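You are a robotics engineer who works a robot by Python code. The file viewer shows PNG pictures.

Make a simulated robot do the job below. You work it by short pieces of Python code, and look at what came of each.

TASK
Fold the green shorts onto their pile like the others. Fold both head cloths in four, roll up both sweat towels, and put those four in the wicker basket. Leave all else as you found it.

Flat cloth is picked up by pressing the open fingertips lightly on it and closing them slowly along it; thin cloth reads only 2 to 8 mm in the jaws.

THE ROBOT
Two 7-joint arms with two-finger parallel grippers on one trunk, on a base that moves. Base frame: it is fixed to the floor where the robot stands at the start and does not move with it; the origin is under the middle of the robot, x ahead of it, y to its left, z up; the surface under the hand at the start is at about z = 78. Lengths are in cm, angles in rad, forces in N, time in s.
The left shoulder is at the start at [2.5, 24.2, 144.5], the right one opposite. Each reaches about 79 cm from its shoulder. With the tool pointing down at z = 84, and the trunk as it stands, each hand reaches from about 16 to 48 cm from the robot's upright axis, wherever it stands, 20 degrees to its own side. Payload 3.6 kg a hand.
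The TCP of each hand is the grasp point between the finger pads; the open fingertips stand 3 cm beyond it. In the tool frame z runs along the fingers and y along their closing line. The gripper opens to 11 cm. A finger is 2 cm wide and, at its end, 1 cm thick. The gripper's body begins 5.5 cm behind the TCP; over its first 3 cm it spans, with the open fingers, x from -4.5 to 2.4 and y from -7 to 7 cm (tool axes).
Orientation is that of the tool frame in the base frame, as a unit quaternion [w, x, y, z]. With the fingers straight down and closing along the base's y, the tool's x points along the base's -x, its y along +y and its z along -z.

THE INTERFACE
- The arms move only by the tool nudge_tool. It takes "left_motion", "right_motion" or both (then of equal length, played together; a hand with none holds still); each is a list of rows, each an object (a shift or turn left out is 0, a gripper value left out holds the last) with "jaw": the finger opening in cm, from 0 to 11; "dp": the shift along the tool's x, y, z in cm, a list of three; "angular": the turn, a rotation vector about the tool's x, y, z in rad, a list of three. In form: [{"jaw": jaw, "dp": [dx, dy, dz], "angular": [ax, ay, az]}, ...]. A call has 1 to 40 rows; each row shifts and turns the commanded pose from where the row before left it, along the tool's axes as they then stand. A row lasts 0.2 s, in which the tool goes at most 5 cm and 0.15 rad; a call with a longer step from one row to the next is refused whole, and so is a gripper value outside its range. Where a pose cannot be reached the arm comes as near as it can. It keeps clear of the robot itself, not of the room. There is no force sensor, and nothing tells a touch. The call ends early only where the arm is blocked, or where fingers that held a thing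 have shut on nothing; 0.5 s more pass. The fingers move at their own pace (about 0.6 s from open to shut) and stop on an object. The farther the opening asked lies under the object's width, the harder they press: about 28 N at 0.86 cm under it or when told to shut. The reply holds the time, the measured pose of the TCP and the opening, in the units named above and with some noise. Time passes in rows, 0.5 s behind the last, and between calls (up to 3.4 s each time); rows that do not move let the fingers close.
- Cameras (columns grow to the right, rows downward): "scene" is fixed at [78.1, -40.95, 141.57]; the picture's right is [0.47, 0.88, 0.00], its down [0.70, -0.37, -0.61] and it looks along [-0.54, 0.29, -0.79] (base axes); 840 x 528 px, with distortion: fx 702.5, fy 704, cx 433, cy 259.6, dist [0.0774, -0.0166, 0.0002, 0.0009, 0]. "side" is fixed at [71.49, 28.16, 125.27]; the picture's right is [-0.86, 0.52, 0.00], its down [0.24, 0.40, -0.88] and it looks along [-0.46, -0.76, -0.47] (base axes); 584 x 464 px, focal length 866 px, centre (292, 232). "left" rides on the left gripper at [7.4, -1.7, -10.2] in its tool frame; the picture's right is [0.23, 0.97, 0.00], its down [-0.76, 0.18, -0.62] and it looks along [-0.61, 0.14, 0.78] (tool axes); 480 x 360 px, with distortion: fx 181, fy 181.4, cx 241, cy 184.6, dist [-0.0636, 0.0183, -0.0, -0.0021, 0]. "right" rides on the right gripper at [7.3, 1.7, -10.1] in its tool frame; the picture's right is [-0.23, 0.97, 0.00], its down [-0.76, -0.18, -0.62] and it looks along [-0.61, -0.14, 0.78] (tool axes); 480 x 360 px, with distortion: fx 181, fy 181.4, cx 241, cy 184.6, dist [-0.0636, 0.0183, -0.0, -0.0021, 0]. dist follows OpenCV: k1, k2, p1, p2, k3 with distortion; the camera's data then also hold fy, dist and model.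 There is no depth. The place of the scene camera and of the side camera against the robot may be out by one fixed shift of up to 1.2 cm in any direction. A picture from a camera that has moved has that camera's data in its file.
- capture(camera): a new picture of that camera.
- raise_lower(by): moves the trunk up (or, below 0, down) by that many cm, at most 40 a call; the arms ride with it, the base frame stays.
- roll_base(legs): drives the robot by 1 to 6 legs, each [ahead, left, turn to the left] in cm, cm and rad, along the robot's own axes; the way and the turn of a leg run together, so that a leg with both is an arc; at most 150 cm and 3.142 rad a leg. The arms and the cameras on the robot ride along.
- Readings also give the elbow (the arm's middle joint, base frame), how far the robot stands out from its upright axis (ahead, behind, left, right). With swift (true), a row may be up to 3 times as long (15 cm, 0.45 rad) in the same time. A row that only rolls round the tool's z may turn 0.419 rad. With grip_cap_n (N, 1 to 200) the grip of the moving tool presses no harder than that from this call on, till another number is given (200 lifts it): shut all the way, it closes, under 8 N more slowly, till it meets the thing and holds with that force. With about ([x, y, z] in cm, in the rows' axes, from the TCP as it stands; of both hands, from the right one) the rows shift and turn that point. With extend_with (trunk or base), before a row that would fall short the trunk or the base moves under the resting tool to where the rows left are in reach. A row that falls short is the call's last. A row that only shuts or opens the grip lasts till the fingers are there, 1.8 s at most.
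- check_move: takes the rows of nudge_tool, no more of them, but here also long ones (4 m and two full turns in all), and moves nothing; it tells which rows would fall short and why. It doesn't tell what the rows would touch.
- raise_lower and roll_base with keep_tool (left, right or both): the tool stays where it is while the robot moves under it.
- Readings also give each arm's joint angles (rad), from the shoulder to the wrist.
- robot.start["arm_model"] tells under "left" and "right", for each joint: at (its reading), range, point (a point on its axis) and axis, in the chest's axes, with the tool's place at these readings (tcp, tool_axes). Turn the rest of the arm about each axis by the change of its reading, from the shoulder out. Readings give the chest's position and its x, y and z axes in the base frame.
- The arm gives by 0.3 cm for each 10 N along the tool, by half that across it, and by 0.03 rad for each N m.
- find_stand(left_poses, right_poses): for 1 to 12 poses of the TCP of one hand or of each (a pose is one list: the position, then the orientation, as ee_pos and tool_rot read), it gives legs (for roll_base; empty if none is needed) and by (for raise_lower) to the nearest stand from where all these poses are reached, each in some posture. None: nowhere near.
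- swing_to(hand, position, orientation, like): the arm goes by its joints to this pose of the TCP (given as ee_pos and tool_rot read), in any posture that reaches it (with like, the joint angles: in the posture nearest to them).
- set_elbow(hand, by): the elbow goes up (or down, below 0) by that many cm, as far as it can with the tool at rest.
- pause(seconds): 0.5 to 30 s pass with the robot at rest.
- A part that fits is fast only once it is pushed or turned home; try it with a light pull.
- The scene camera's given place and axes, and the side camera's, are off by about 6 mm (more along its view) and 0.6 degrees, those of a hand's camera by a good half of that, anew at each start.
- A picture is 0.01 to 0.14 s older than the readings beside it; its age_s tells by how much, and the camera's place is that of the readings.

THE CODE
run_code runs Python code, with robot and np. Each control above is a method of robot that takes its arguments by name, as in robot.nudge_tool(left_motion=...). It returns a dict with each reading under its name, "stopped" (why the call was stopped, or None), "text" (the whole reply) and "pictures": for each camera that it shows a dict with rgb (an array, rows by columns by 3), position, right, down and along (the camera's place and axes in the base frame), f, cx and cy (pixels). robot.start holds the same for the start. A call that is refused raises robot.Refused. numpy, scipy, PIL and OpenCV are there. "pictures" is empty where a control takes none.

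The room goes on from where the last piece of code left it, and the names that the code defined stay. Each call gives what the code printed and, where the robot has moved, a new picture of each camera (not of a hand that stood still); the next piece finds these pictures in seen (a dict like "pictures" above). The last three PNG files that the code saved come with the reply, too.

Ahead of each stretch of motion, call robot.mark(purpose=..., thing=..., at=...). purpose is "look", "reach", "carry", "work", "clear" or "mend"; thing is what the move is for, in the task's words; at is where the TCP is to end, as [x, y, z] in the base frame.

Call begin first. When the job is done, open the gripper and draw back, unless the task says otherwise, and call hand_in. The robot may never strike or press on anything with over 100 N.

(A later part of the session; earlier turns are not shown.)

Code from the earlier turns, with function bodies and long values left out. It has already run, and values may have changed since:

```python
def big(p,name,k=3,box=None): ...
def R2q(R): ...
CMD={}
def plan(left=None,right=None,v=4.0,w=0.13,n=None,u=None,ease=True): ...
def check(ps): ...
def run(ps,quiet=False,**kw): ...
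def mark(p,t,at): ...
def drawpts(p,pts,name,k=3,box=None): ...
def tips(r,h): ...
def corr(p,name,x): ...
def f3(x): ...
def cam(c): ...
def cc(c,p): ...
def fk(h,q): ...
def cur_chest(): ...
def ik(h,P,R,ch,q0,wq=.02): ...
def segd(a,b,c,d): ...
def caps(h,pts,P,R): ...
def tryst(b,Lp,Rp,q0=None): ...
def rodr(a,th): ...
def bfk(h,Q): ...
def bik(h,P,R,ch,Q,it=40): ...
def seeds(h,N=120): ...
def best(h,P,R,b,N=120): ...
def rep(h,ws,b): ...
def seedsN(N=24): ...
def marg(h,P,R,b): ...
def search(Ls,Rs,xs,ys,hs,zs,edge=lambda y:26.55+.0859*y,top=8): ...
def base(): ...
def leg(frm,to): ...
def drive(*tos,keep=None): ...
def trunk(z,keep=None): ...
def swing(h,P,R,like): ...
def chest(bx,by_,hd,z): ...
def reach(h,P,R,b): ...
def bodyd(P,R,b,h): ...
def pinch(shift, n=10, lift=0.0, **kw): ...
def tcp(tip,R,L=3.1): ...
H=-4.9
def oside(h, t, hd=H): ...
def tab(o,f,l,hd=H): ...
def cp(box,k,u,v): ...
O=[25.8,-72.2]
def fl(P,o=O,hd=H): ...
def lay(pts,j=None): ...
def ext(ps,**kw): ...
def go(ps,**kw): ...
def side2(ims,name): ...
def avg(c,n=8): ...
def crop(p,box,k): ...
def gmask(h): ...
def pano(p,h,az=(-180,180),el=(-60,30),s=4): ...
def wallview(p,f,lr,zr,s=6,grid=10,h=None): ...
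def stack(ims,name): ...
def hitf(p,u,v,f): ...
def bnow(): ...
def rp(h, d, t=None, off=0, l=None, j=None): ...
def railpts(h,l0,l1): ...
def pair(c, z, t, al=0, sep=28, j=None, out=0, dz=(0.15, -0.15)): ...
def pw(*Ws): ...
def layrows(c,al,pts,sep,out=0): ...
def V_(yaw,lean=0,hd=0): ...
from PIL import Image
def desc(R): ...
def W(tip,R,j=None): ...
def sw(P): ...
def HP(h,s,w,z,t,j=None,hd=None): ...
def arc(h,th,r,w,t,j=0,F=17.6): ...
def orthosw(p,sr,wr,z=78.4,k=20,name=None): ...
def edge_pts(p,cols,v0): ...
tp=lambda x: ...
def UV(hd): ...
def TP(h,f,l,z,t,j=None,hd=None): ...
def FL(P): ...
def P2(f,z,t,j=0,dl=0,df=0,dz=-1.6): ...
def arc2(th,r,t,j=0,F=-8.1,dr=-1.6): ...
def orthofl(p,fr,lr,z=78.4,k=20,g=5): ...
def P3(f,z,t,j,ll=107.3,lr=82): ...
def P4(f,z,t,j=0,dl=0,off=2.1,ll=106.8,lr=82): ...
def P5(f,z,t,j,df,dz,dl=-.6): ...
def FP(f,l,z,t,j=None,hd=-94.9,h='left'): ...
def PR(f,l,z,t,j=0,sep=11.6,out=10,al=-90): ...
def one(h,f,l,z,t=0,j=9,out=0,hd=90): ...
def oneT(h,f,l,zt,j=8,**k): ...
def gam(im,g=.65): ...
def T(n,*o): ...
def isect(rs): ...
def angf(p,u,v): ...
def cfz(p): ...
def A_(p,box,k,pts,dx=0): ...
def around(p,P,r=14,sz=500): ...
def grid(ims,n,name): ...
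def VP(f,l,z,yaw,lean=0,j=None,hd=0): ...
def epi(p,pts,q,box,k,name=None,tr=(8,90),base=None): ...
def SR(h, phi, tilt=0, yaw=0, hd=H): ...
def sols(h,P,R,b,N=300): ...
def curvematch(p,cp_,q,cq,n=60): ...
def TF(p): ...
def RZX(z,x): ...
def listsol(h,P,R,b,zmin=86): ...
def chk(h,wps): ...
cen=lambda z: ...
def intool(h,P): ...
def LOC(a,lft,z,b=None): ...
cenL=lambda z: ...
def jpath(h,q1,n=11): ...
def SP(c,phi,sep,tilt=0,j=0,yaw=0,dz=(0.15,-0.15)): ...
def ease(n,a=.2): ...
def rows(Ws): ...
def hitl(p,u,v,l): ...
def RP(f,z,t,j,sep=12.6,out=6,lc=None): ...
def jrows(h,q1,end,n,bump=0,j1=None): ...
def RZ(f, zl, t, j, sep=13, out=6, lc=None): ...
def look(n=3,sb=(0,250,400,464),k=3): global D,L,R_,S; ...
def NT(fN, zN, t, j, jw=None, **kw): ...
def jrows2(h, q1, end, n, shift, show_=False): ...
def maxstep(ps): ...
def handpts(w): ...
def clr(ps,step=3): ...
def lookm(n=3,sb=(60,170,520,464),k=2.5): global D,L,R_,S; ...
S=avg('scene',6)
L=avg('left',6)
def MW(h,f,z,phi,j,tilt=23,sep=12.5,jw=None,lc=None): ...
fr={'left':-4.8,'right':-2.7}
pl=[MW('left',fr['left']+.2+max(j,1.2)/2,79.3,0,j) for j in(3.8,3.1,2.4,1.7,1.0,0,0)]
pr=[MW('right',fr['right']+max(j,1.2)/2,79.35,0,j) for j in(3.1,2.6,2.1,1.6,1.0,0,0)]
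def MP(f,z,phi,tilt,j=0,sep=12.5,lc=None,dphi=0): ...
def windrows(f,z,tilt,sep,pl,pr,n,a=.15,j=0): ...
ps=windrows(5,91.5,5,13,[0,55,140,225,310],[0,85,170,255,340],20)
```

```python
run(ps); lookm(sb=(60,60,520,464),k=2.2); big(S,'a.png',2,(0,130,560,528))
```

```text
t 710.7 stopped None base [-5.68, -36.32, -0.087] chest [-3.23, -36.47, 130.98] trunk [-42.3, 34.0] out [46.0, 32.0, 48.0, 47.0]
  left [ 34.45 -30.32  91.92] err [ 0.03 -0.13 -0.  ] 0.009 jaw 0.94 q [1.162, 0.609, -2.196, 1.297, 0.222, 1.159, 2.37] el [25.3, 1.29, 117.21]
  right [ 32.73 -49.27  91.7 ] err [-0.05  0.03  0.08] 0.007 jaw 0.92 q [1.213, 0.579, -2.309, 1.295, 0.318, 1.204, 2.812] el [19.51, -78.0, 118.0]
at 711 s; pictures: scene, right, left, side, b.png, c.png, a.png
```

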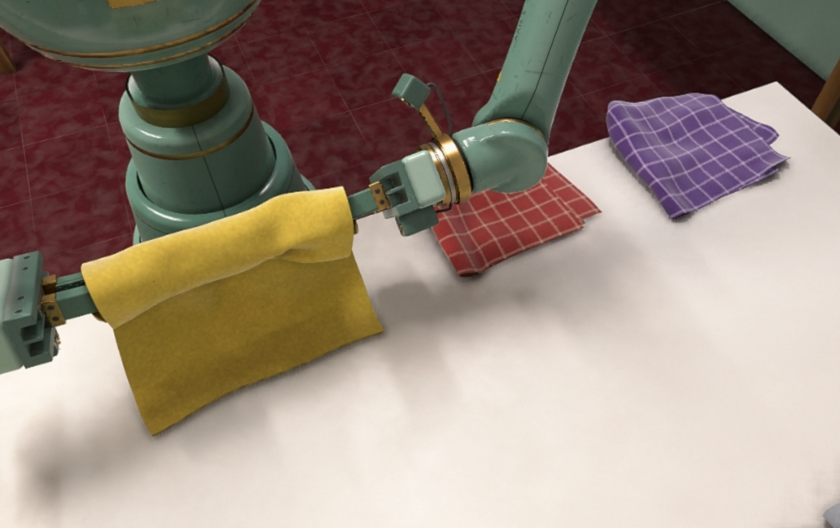

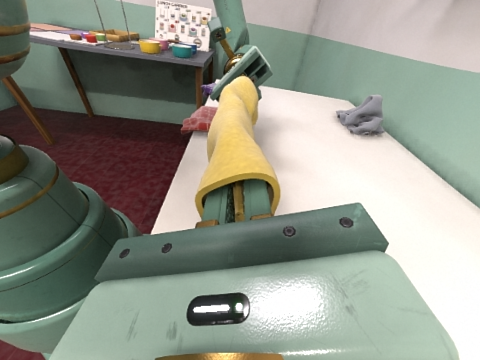

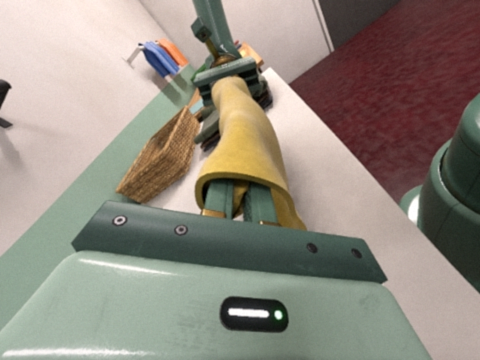

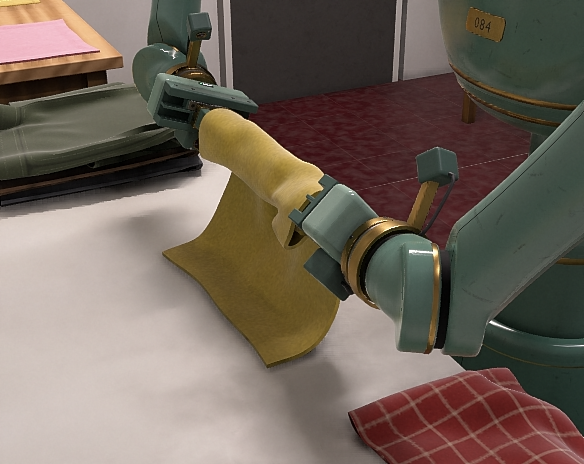

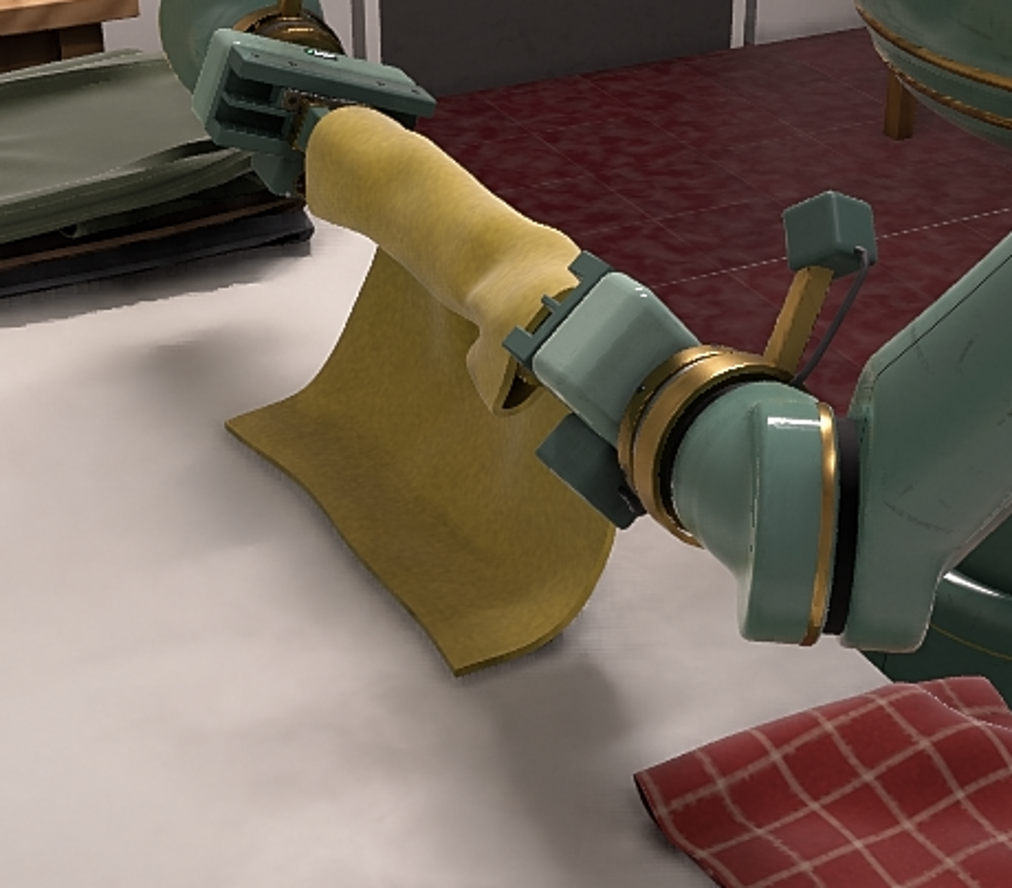

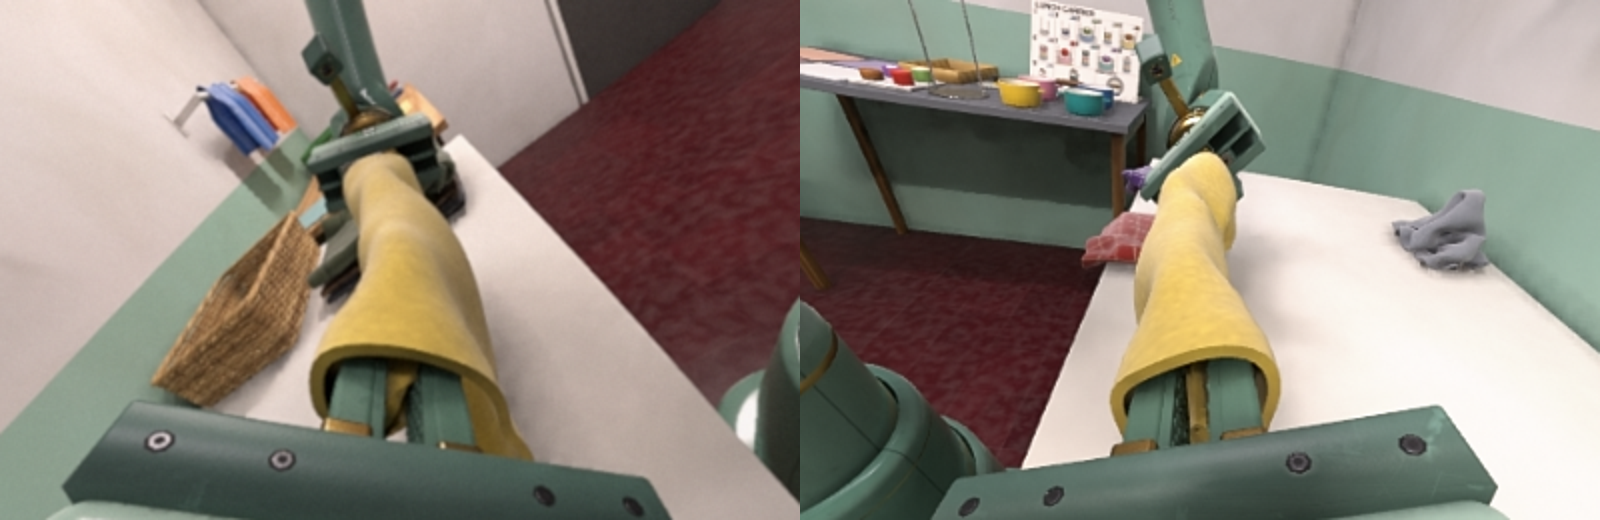

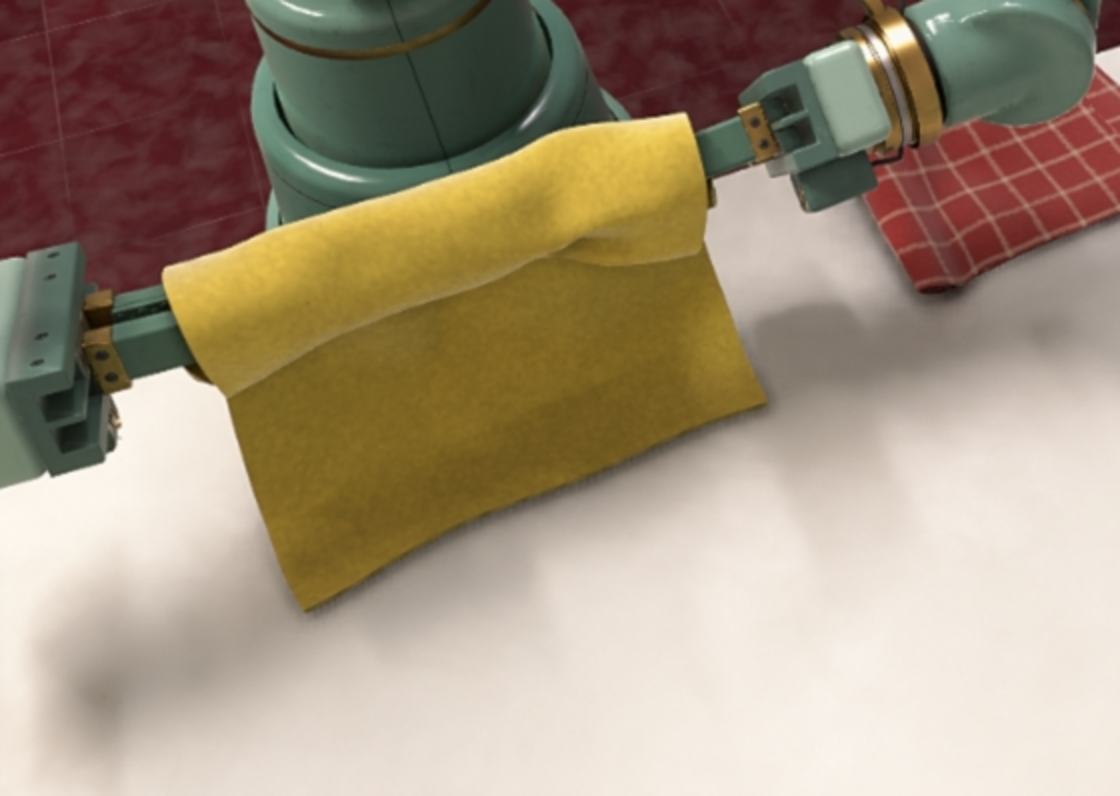

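```python
ps=plan(**pw({'left':MW('left',10,98,335,0,7,13),'right':MW('right',10,98,340,0,7,13)}),v=2)
mark('carry','yellow sweat towel',ps['right'][-1][0]+np.r_[tab([0,0],11,0),0])
go(ps)
def stand(f,l,deg=0): x=tab(O,f,l); return (x[0],x[1],H+deg)
drive(stand(-23,33.3))
print(FL(tp(CMD['left'])),FL(tp(CMD['right'])))
lookm(sb=(0,60,460,464),k=2.2); big(S,'a.png',2,(0,130,560,528))
```

```text
every row is in reach
t 712.5 stopped None base [-5.68, -36.32, -0.087] chest [-3.21, -36.49, 130.98] trunk [-42.3, 34.0] out [50.0, 32.0, 48.0, 48.0]
  left [ 39.36 -30.68  98.56] err [-0.04 -0.05  0.03] 0.005 jaw 0.94 q [1.424, 0.597, -2.334, 1.372, 0.328, 1.14, 2.913] el [28.0, 1.01, 123.4]
  right [ 37.74 -49.7   98.35] err [-0.02  0.02  0.12] 0.005 jaw 0.92 q [1.422, 0.6, -2.34, 1.368, 0.328, 1.143, 2.993] el [21.21, -78.8, 123.29]
t 715.2 stopped None base [6.03, -37.14, -0.083] chest [8.27, -37.19, 130.96] trunk [-42.3, 34.0] out [50.0, 32.0, 48.0, 48.0]
  left [ 50.83 -31.36  98.55] err [0. 0. 0.] 0.0 jaw 0.94 q [1.422, 0.595, -2.334, 1.372, 0.328, 1.138, 2.911] el [39.39, 0.28, 123.31]
  right [ 49.27 -50.37  98.36] err [0. 0. 0.] 0.0 jaw 0.92 q [1.422, 0.6, -2.34, 1.368, 0.328, 1.143, 2.993] el [32.8, -79.41, 123.3]
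[21.4 39.8 98.2] [21.5 26.8 98. ]
at 716 s; pictures: scene, right, left, side, b.png, c.png, a.png
```

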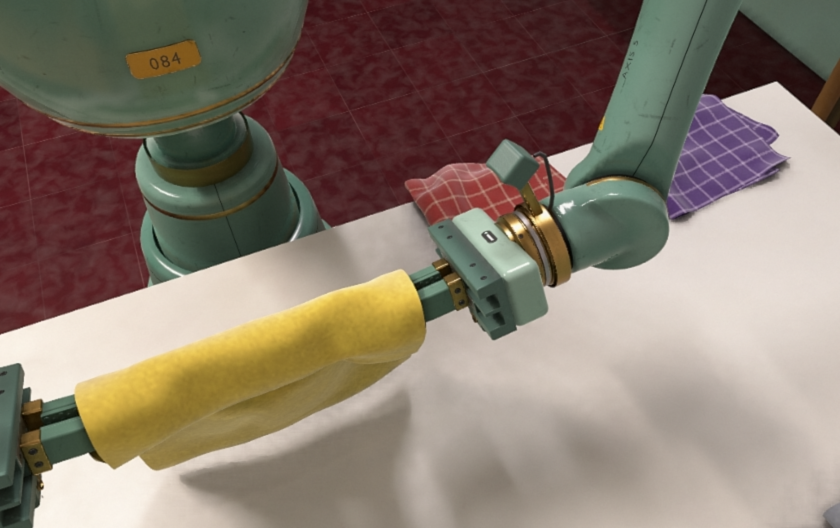

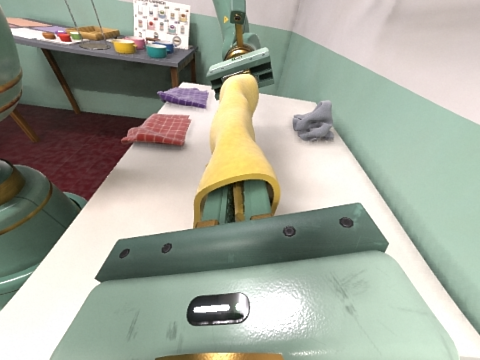

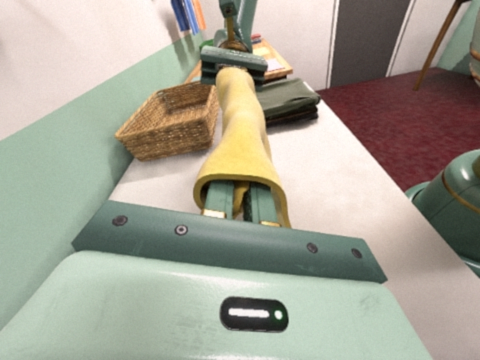

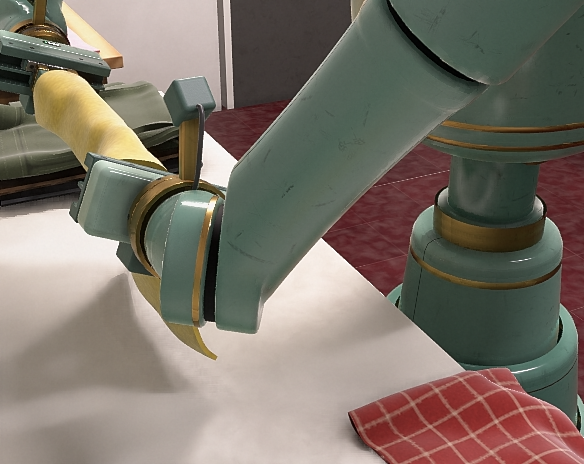

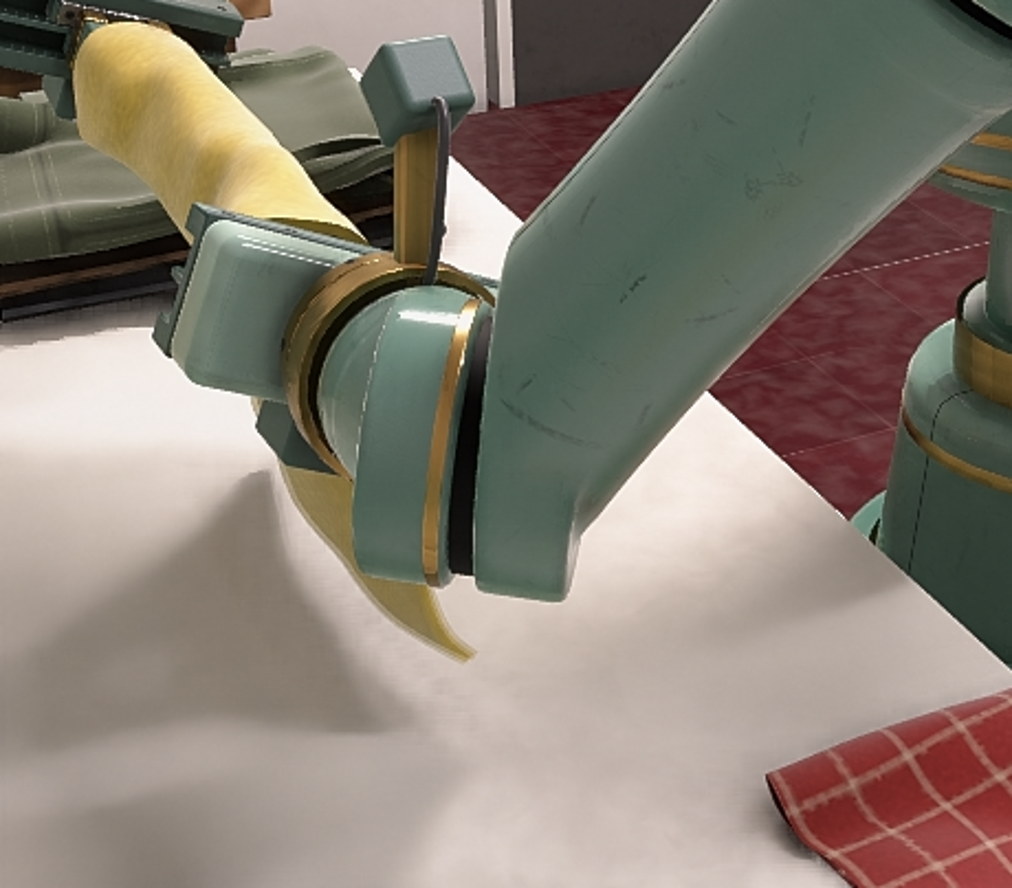

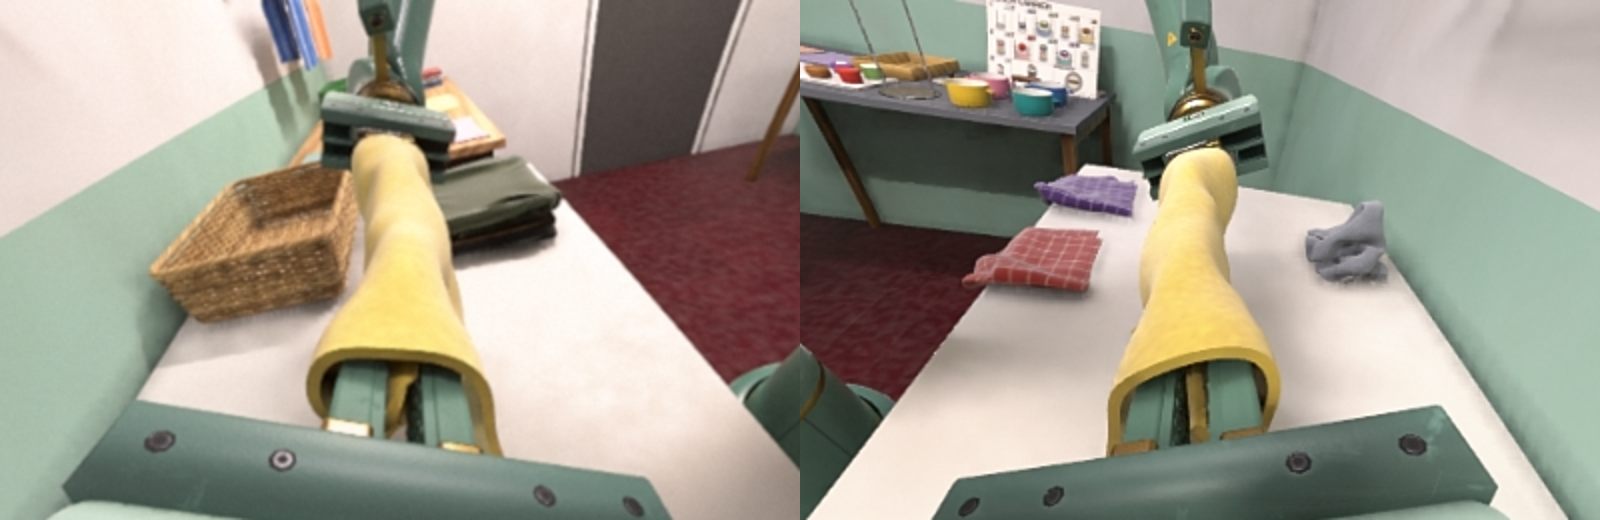

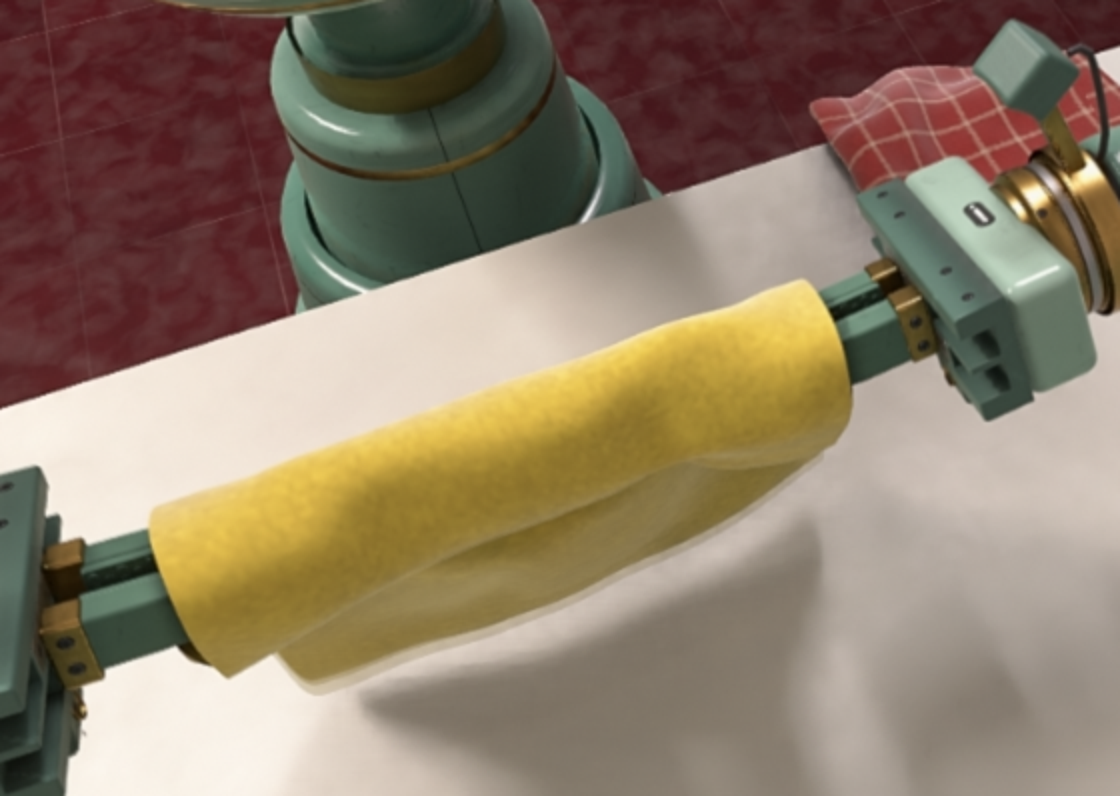

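```python
D=avg('side',2); print(hitl(D,213.6,358.6,45.5)); S=avg('scene',2); print(hitl(S,158,470,21))
def M2(f,z,phi,tilt,j=0,sep=13,lc=None): return MP(f,z,phi,tilt,j,sep,lc)
ps=plan(**pw(M2(21.6,95,338,9),M2(18.5,91.5,339,13),M2(14,86.5,341,18),M2(10.5,82.8,344,22),M2(9.6,81.3,346,23,sep=12.6)),v=2)
print(len(ps['left'])); c=check(ps); clr(ps,4)
```

```text
[16.2 45.5 81.2]
[17.1 21.  79.5]
15
every row is in reach
0 left tine 96.5 body 91.9 cam 106.3 l 39.5..57.2 | right tine 96.3 body 92.1 cam 106.6 l 9.2..26.9
4 left tine 91.3 body 87.8 cam 102.5 l 39.2..57.2 | right tine 91.1 body 87.5 cam 102.2 l 8.8..26.8
8 left tine 86.3 body 83.8 cam 98.6 l 39.1..57.2 | right tine 86.1 body 83.5 cam 98.3 l 8.8..26.9
12 left tine 81.5 body 80.1 cam 94.9 l 39.0..57.1 | right tine 81.2 body 79.8 cam 94.6 l 8.9..27.0
14 left tine 80.3 body 79.2 cam 94.0 l 38.8..56.9 | right tine 80.0 body 78.9 cam 93.7 l 9.1..27.2
at 716 s; pictures: scene, side
```

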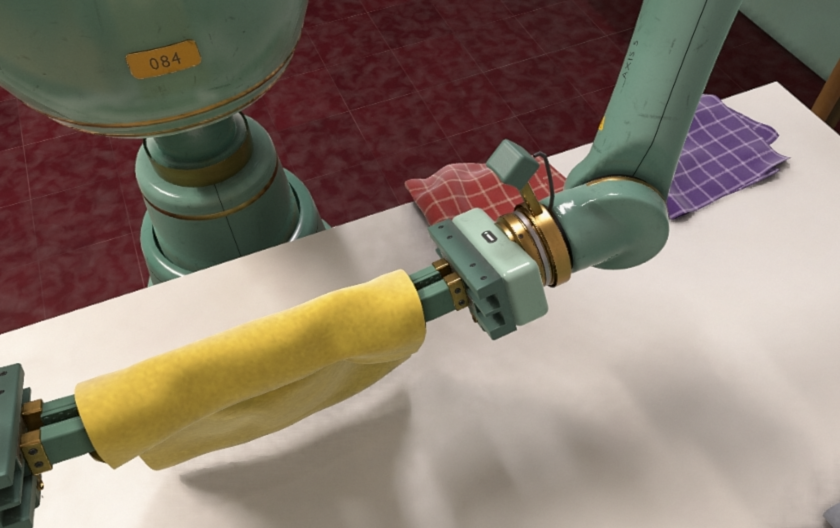

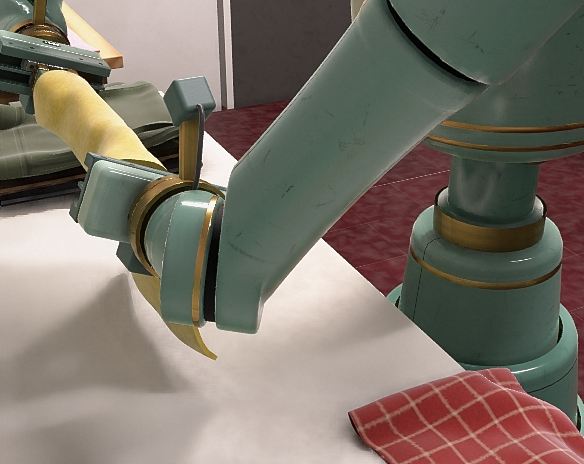

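```python
ps=plan(**pw(M2(24,97,337,8),M2(24.3,95.3,338,9),M2(20,93.2,339,11),M2(14,87.3,341,17),M2(9.6,82.8,344,22),M2(8.5,81.3,346,23,sep=12.6)),v=2)
print(len(ps['left']))
mark('carry','yellow sweat towel',ps['right'][-1][0])
go(ps); lookm(sb=(0,60,460,464),k=2.2); big(S,'a.png',2,(0,130,560,528))
```

```text
18
every row is in reach
t 720.3 stopped None base [6.02, -37.14, -0.083] chest [8.29, -37.18, 130.96] trunk [-42.3, 34.0] out [38.0, 32.0, 47.0, 48.0]
  left [ 37.89 -30.93  82.66] err [ 0.02 -0.   -0.  ] 0.002 jaw 0.94 q [1.112, 0.572, -2.354, 1.44, 0.513, 0.726, 2.843] el [36.09, -0.01, 115.51]
  right [ 36.34 -49.11  82.34] err [ 0.03  0.06 -0.02] 0.003 jaw 0.92 q [1.098, 0.592, -2.346, 1.428, 0.48, 0.744, 2.854] el [29.11, -78.9, 115.39]
at 720 s; pictures: scene, right, left, side, b.png, c.png, a.png
```

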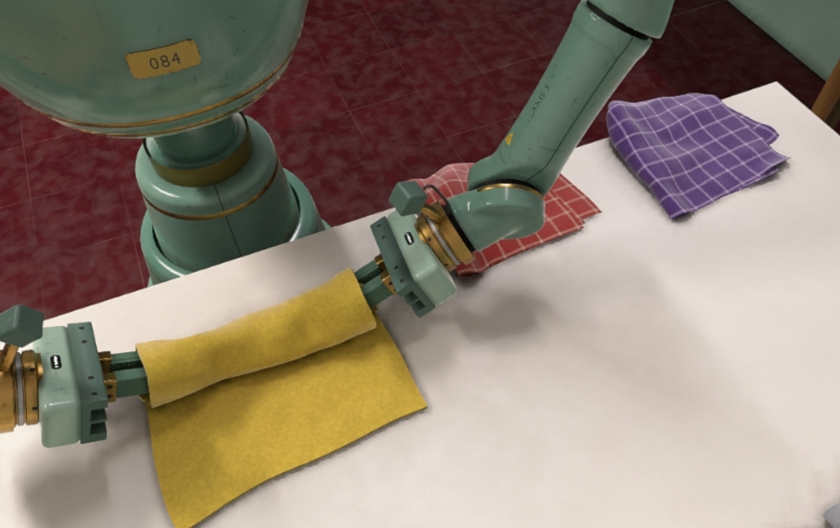

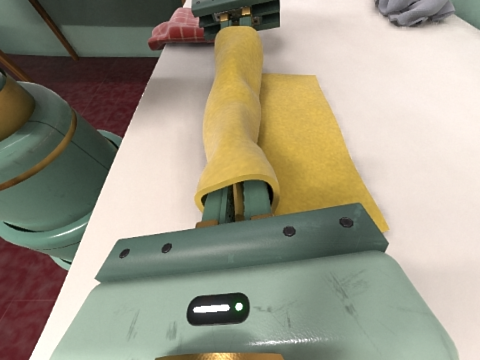

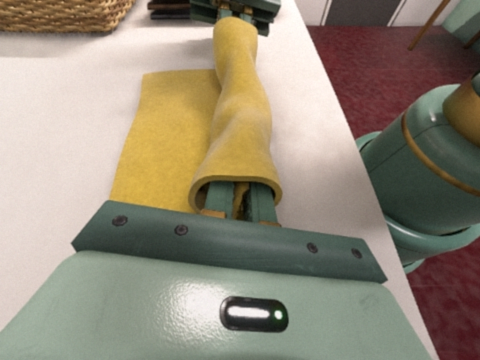

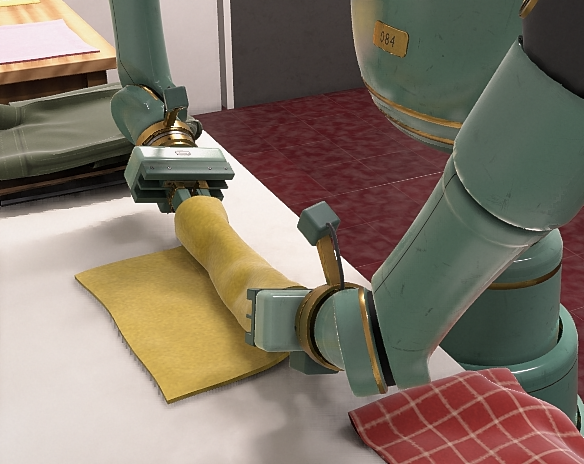

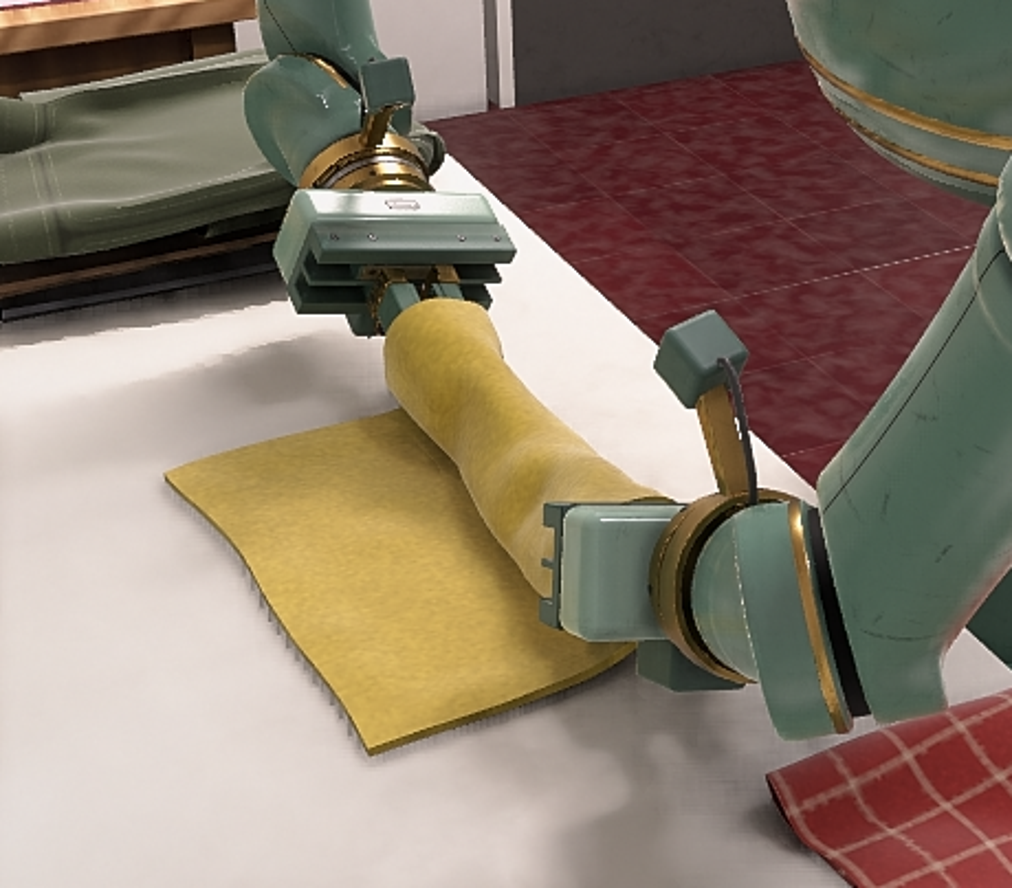

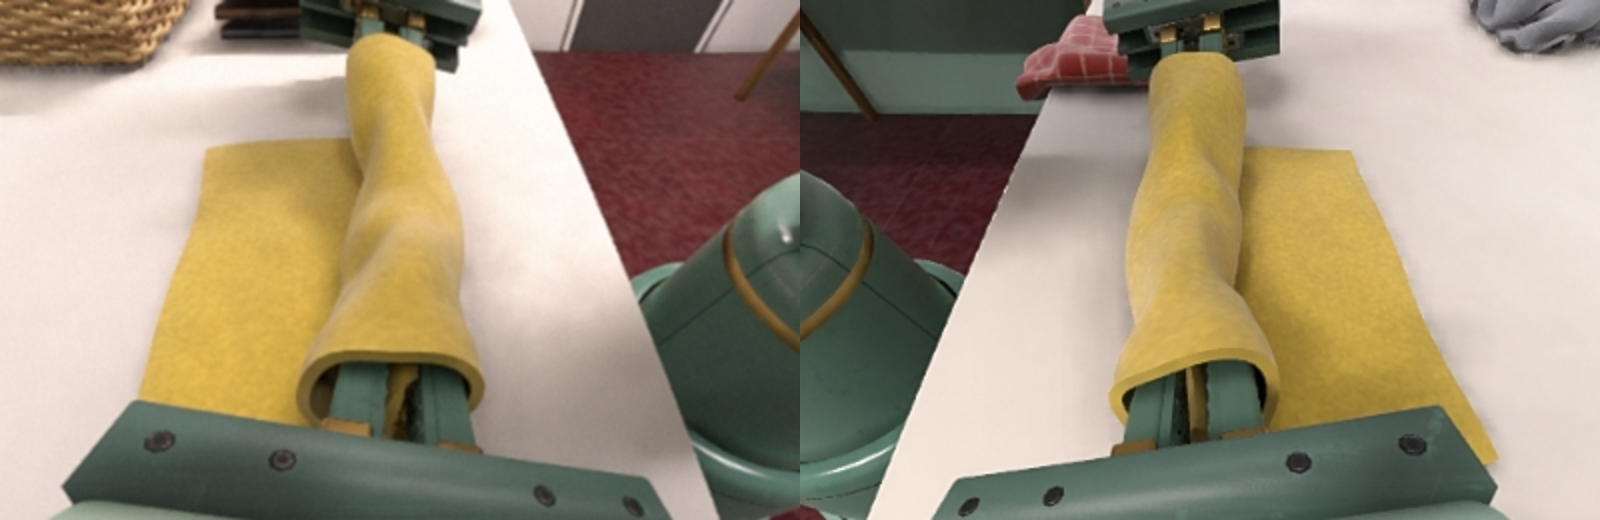

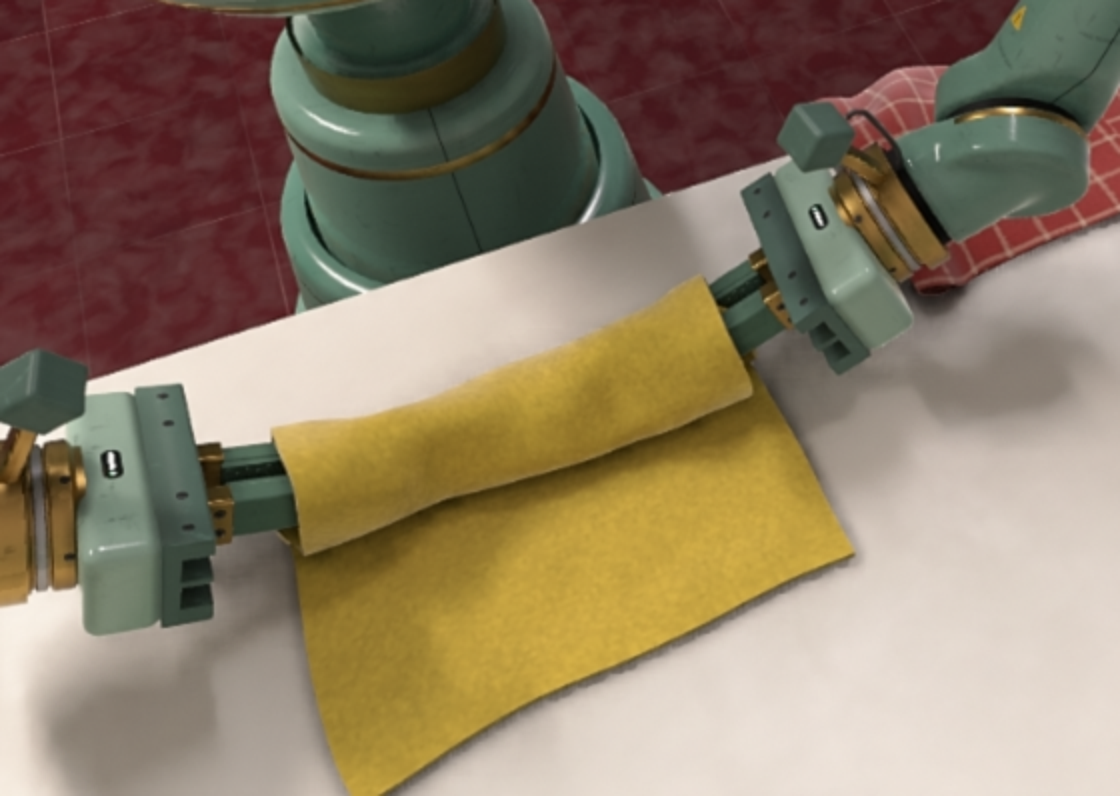

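```python
Ws=[M2(8.5,81.1,346,23,1.4,12.6),M2(8.6,80.9,346,23,1.9,12.6)]
ps=ext(rows(Ws),**pw(M2(9.0,80.9,346,23,1.9,18),M2(9.4,81.3,346,23,1.9,24),M2(9.5,82.5,346,22,1.9,29)),v=1.1)
mark('clear','yellow sweat towel',ps['right'][-1][0])
go(ps); lookm(sb=(0,60,460,464),k=2.2); big(S,'a.png',2,(0,130,560,528))
```

```text
every row is in reach
t 723.4 stopped None base [6.02, -37.14, -0.083] chest [8.3, -37.19, 130.96] trunk [-42.3, 34.0] out [38.0, 32.0, 50.0, 51.0]
  left [ 39.63 -22.84  83.8 ] err [ 0.06 -0.02 -0.01] 0.004 jaw 1.86 q [1.182, 0.696, -2.456, 1.386, 0.344, 0.965, 2.854] el [35.29, 3.51, 117.91]
  right [ 36.63 -57.43  83.48] err [ 0.03  0.01 -0.03] 0.003 jaw 1.92 q [1.162, 0.716, -2.44, 1.367, 0.314, 0.984, 2.859] el [27.7, -82.1, 117.71]
at 723 s; pictures: scene, right, left, side, b.png, c.png, a.png
```

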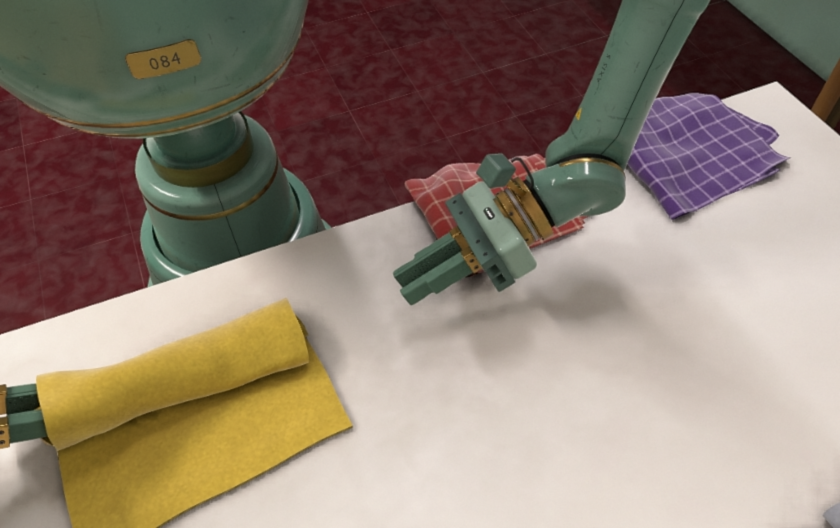

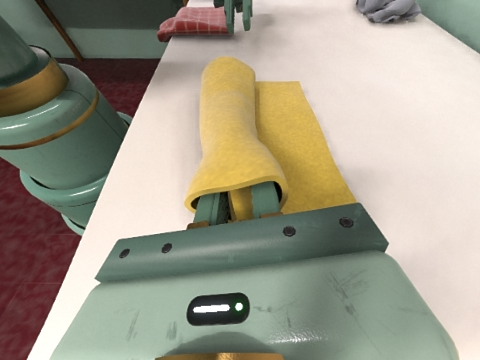

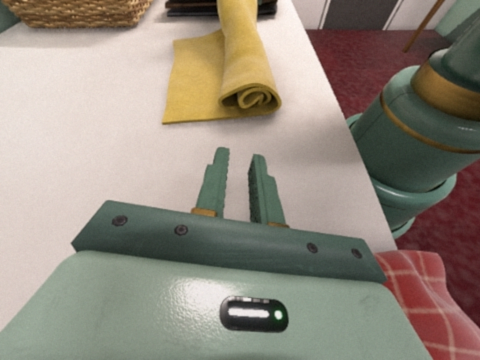

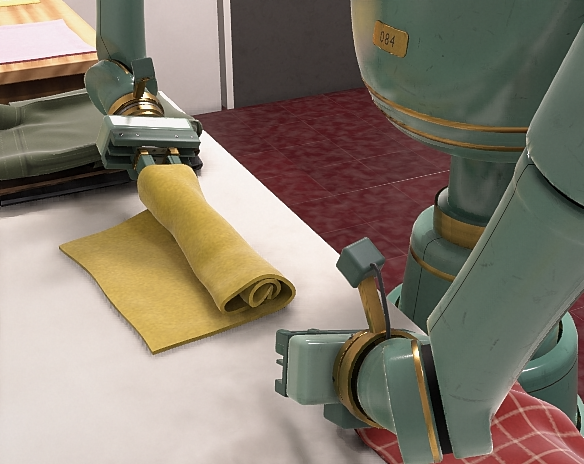

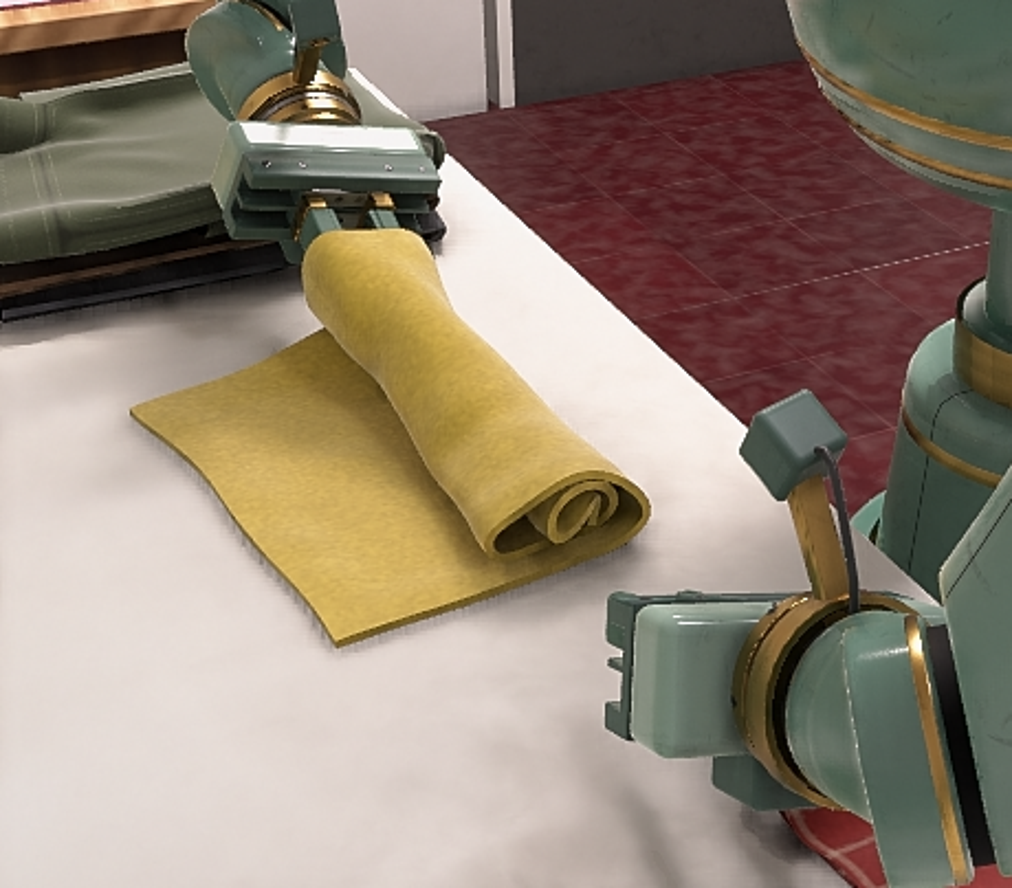

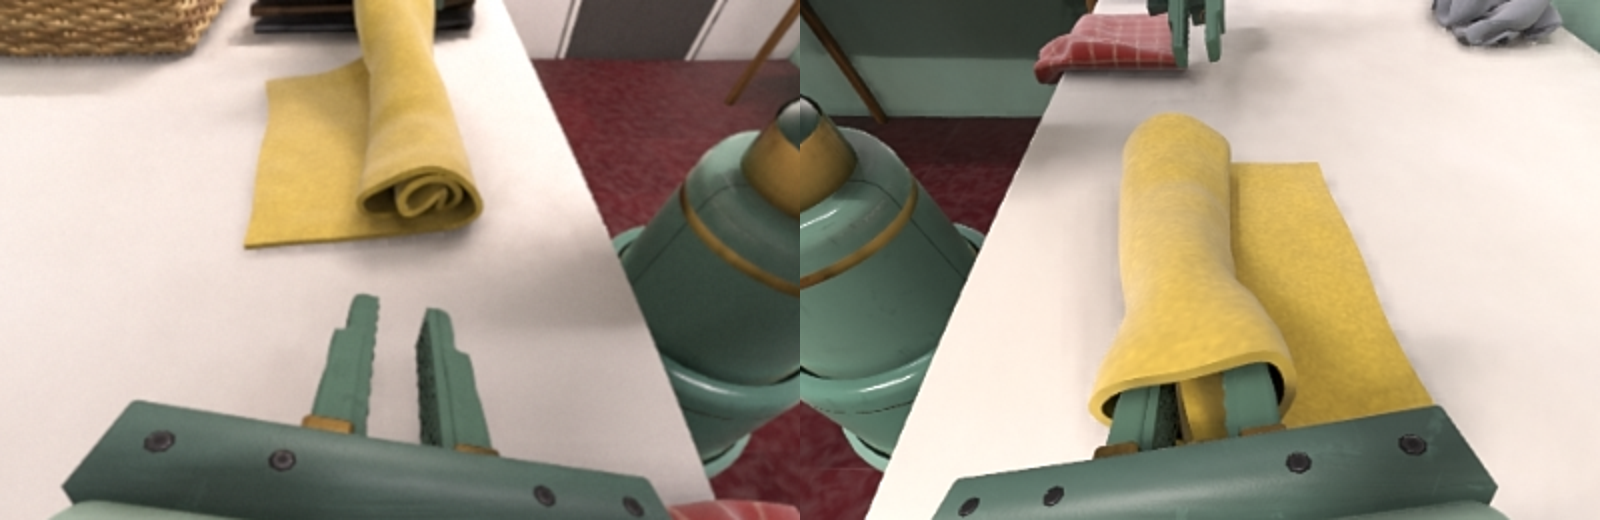

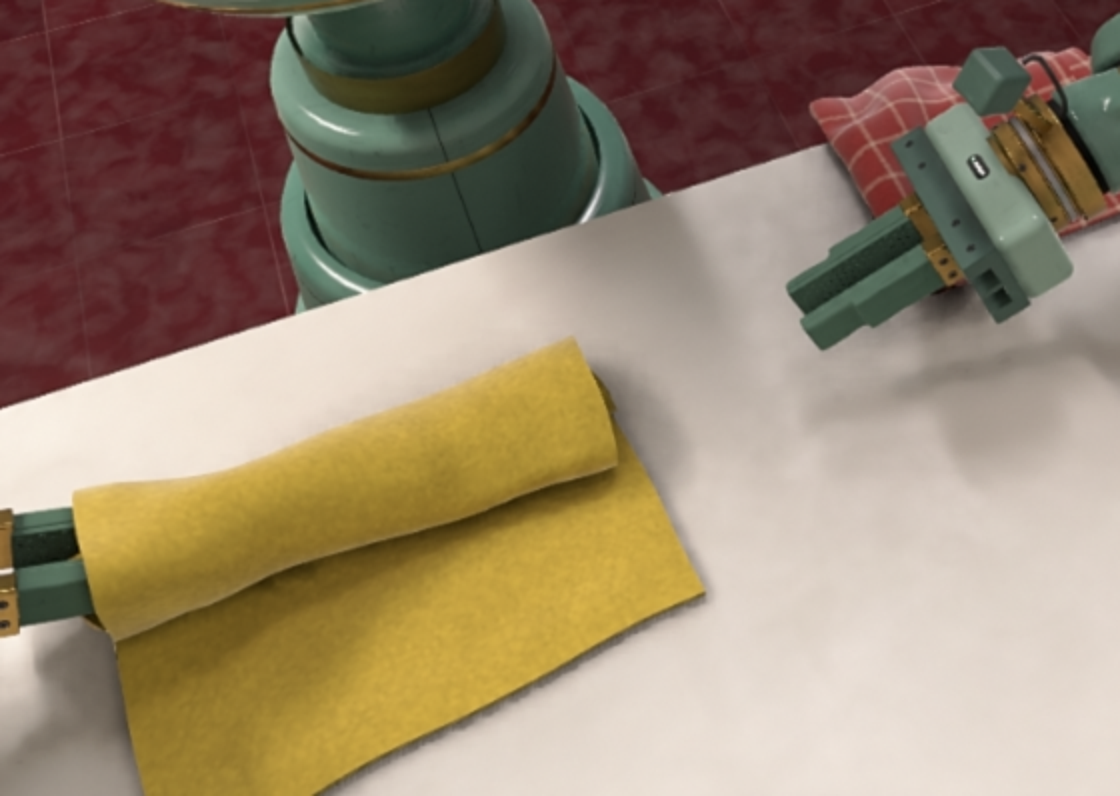

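```python
ims=[Image.fromarray(orthofl(p,(0,24),(8,44),z,22)) for p,z in((S,80.2),(D,80.2),(L,80.2),(S,78.2))]
grid(ims,2,'a.png')
def HW(h,f,l,z,phi,tilt,j,yaw=0): return W(TF([f,l,z+(0.15 if h=='left' else -0.15)]),SR(h,phi,tilt,yaw),j)
ps=plan(left=[HW('left',9.5,44,88,346,16,3),HW('left',9.5,40,90.5,346,12,4)],v=3)
t=ease(17,.12); ps['left']+=[HW('left',9.5,40,90.5,346*(1-u),12,4+5*u) for u in t]
print(maxstep(ps))
mark('reach','yellow sweat towel',HW('left',9.5,32,80.4,0,17,9)[0])
go(ps); L=avg('left',3); big(L,'b.png',2)
```

```text
{'left': (np.float64(2.87), np.float64(0.404))}
every row is in reach
t 728.1 stopped None base [6.02, -37.14, -0.083] chest [8.28, -37.18, 130.96] trunk [-42.3, 34.0] out [38.0, 32.0, 52.0, 51.0]
  left [ 38.96 -30.12  91.22] err [ 0.02  0.02 -0.07] 0.008 jaw 8.96 q [0.349, 0.785, -1.016, 1.618, -1.002, 0.932, -2.187] el [22.1, 6.31, 108.5]
  right [ 36.62 -57.4   83.48] err [ 0.02  0.04 -0.03] 0.003 jaw 1.92 q [1.162, 0.716, -2.44, 1.367, 0.314, 0.984, 2.859] el [27.7, -82.1, 117.71]
at 728 s; pictures: scene, left, side, a.png, b.png
```

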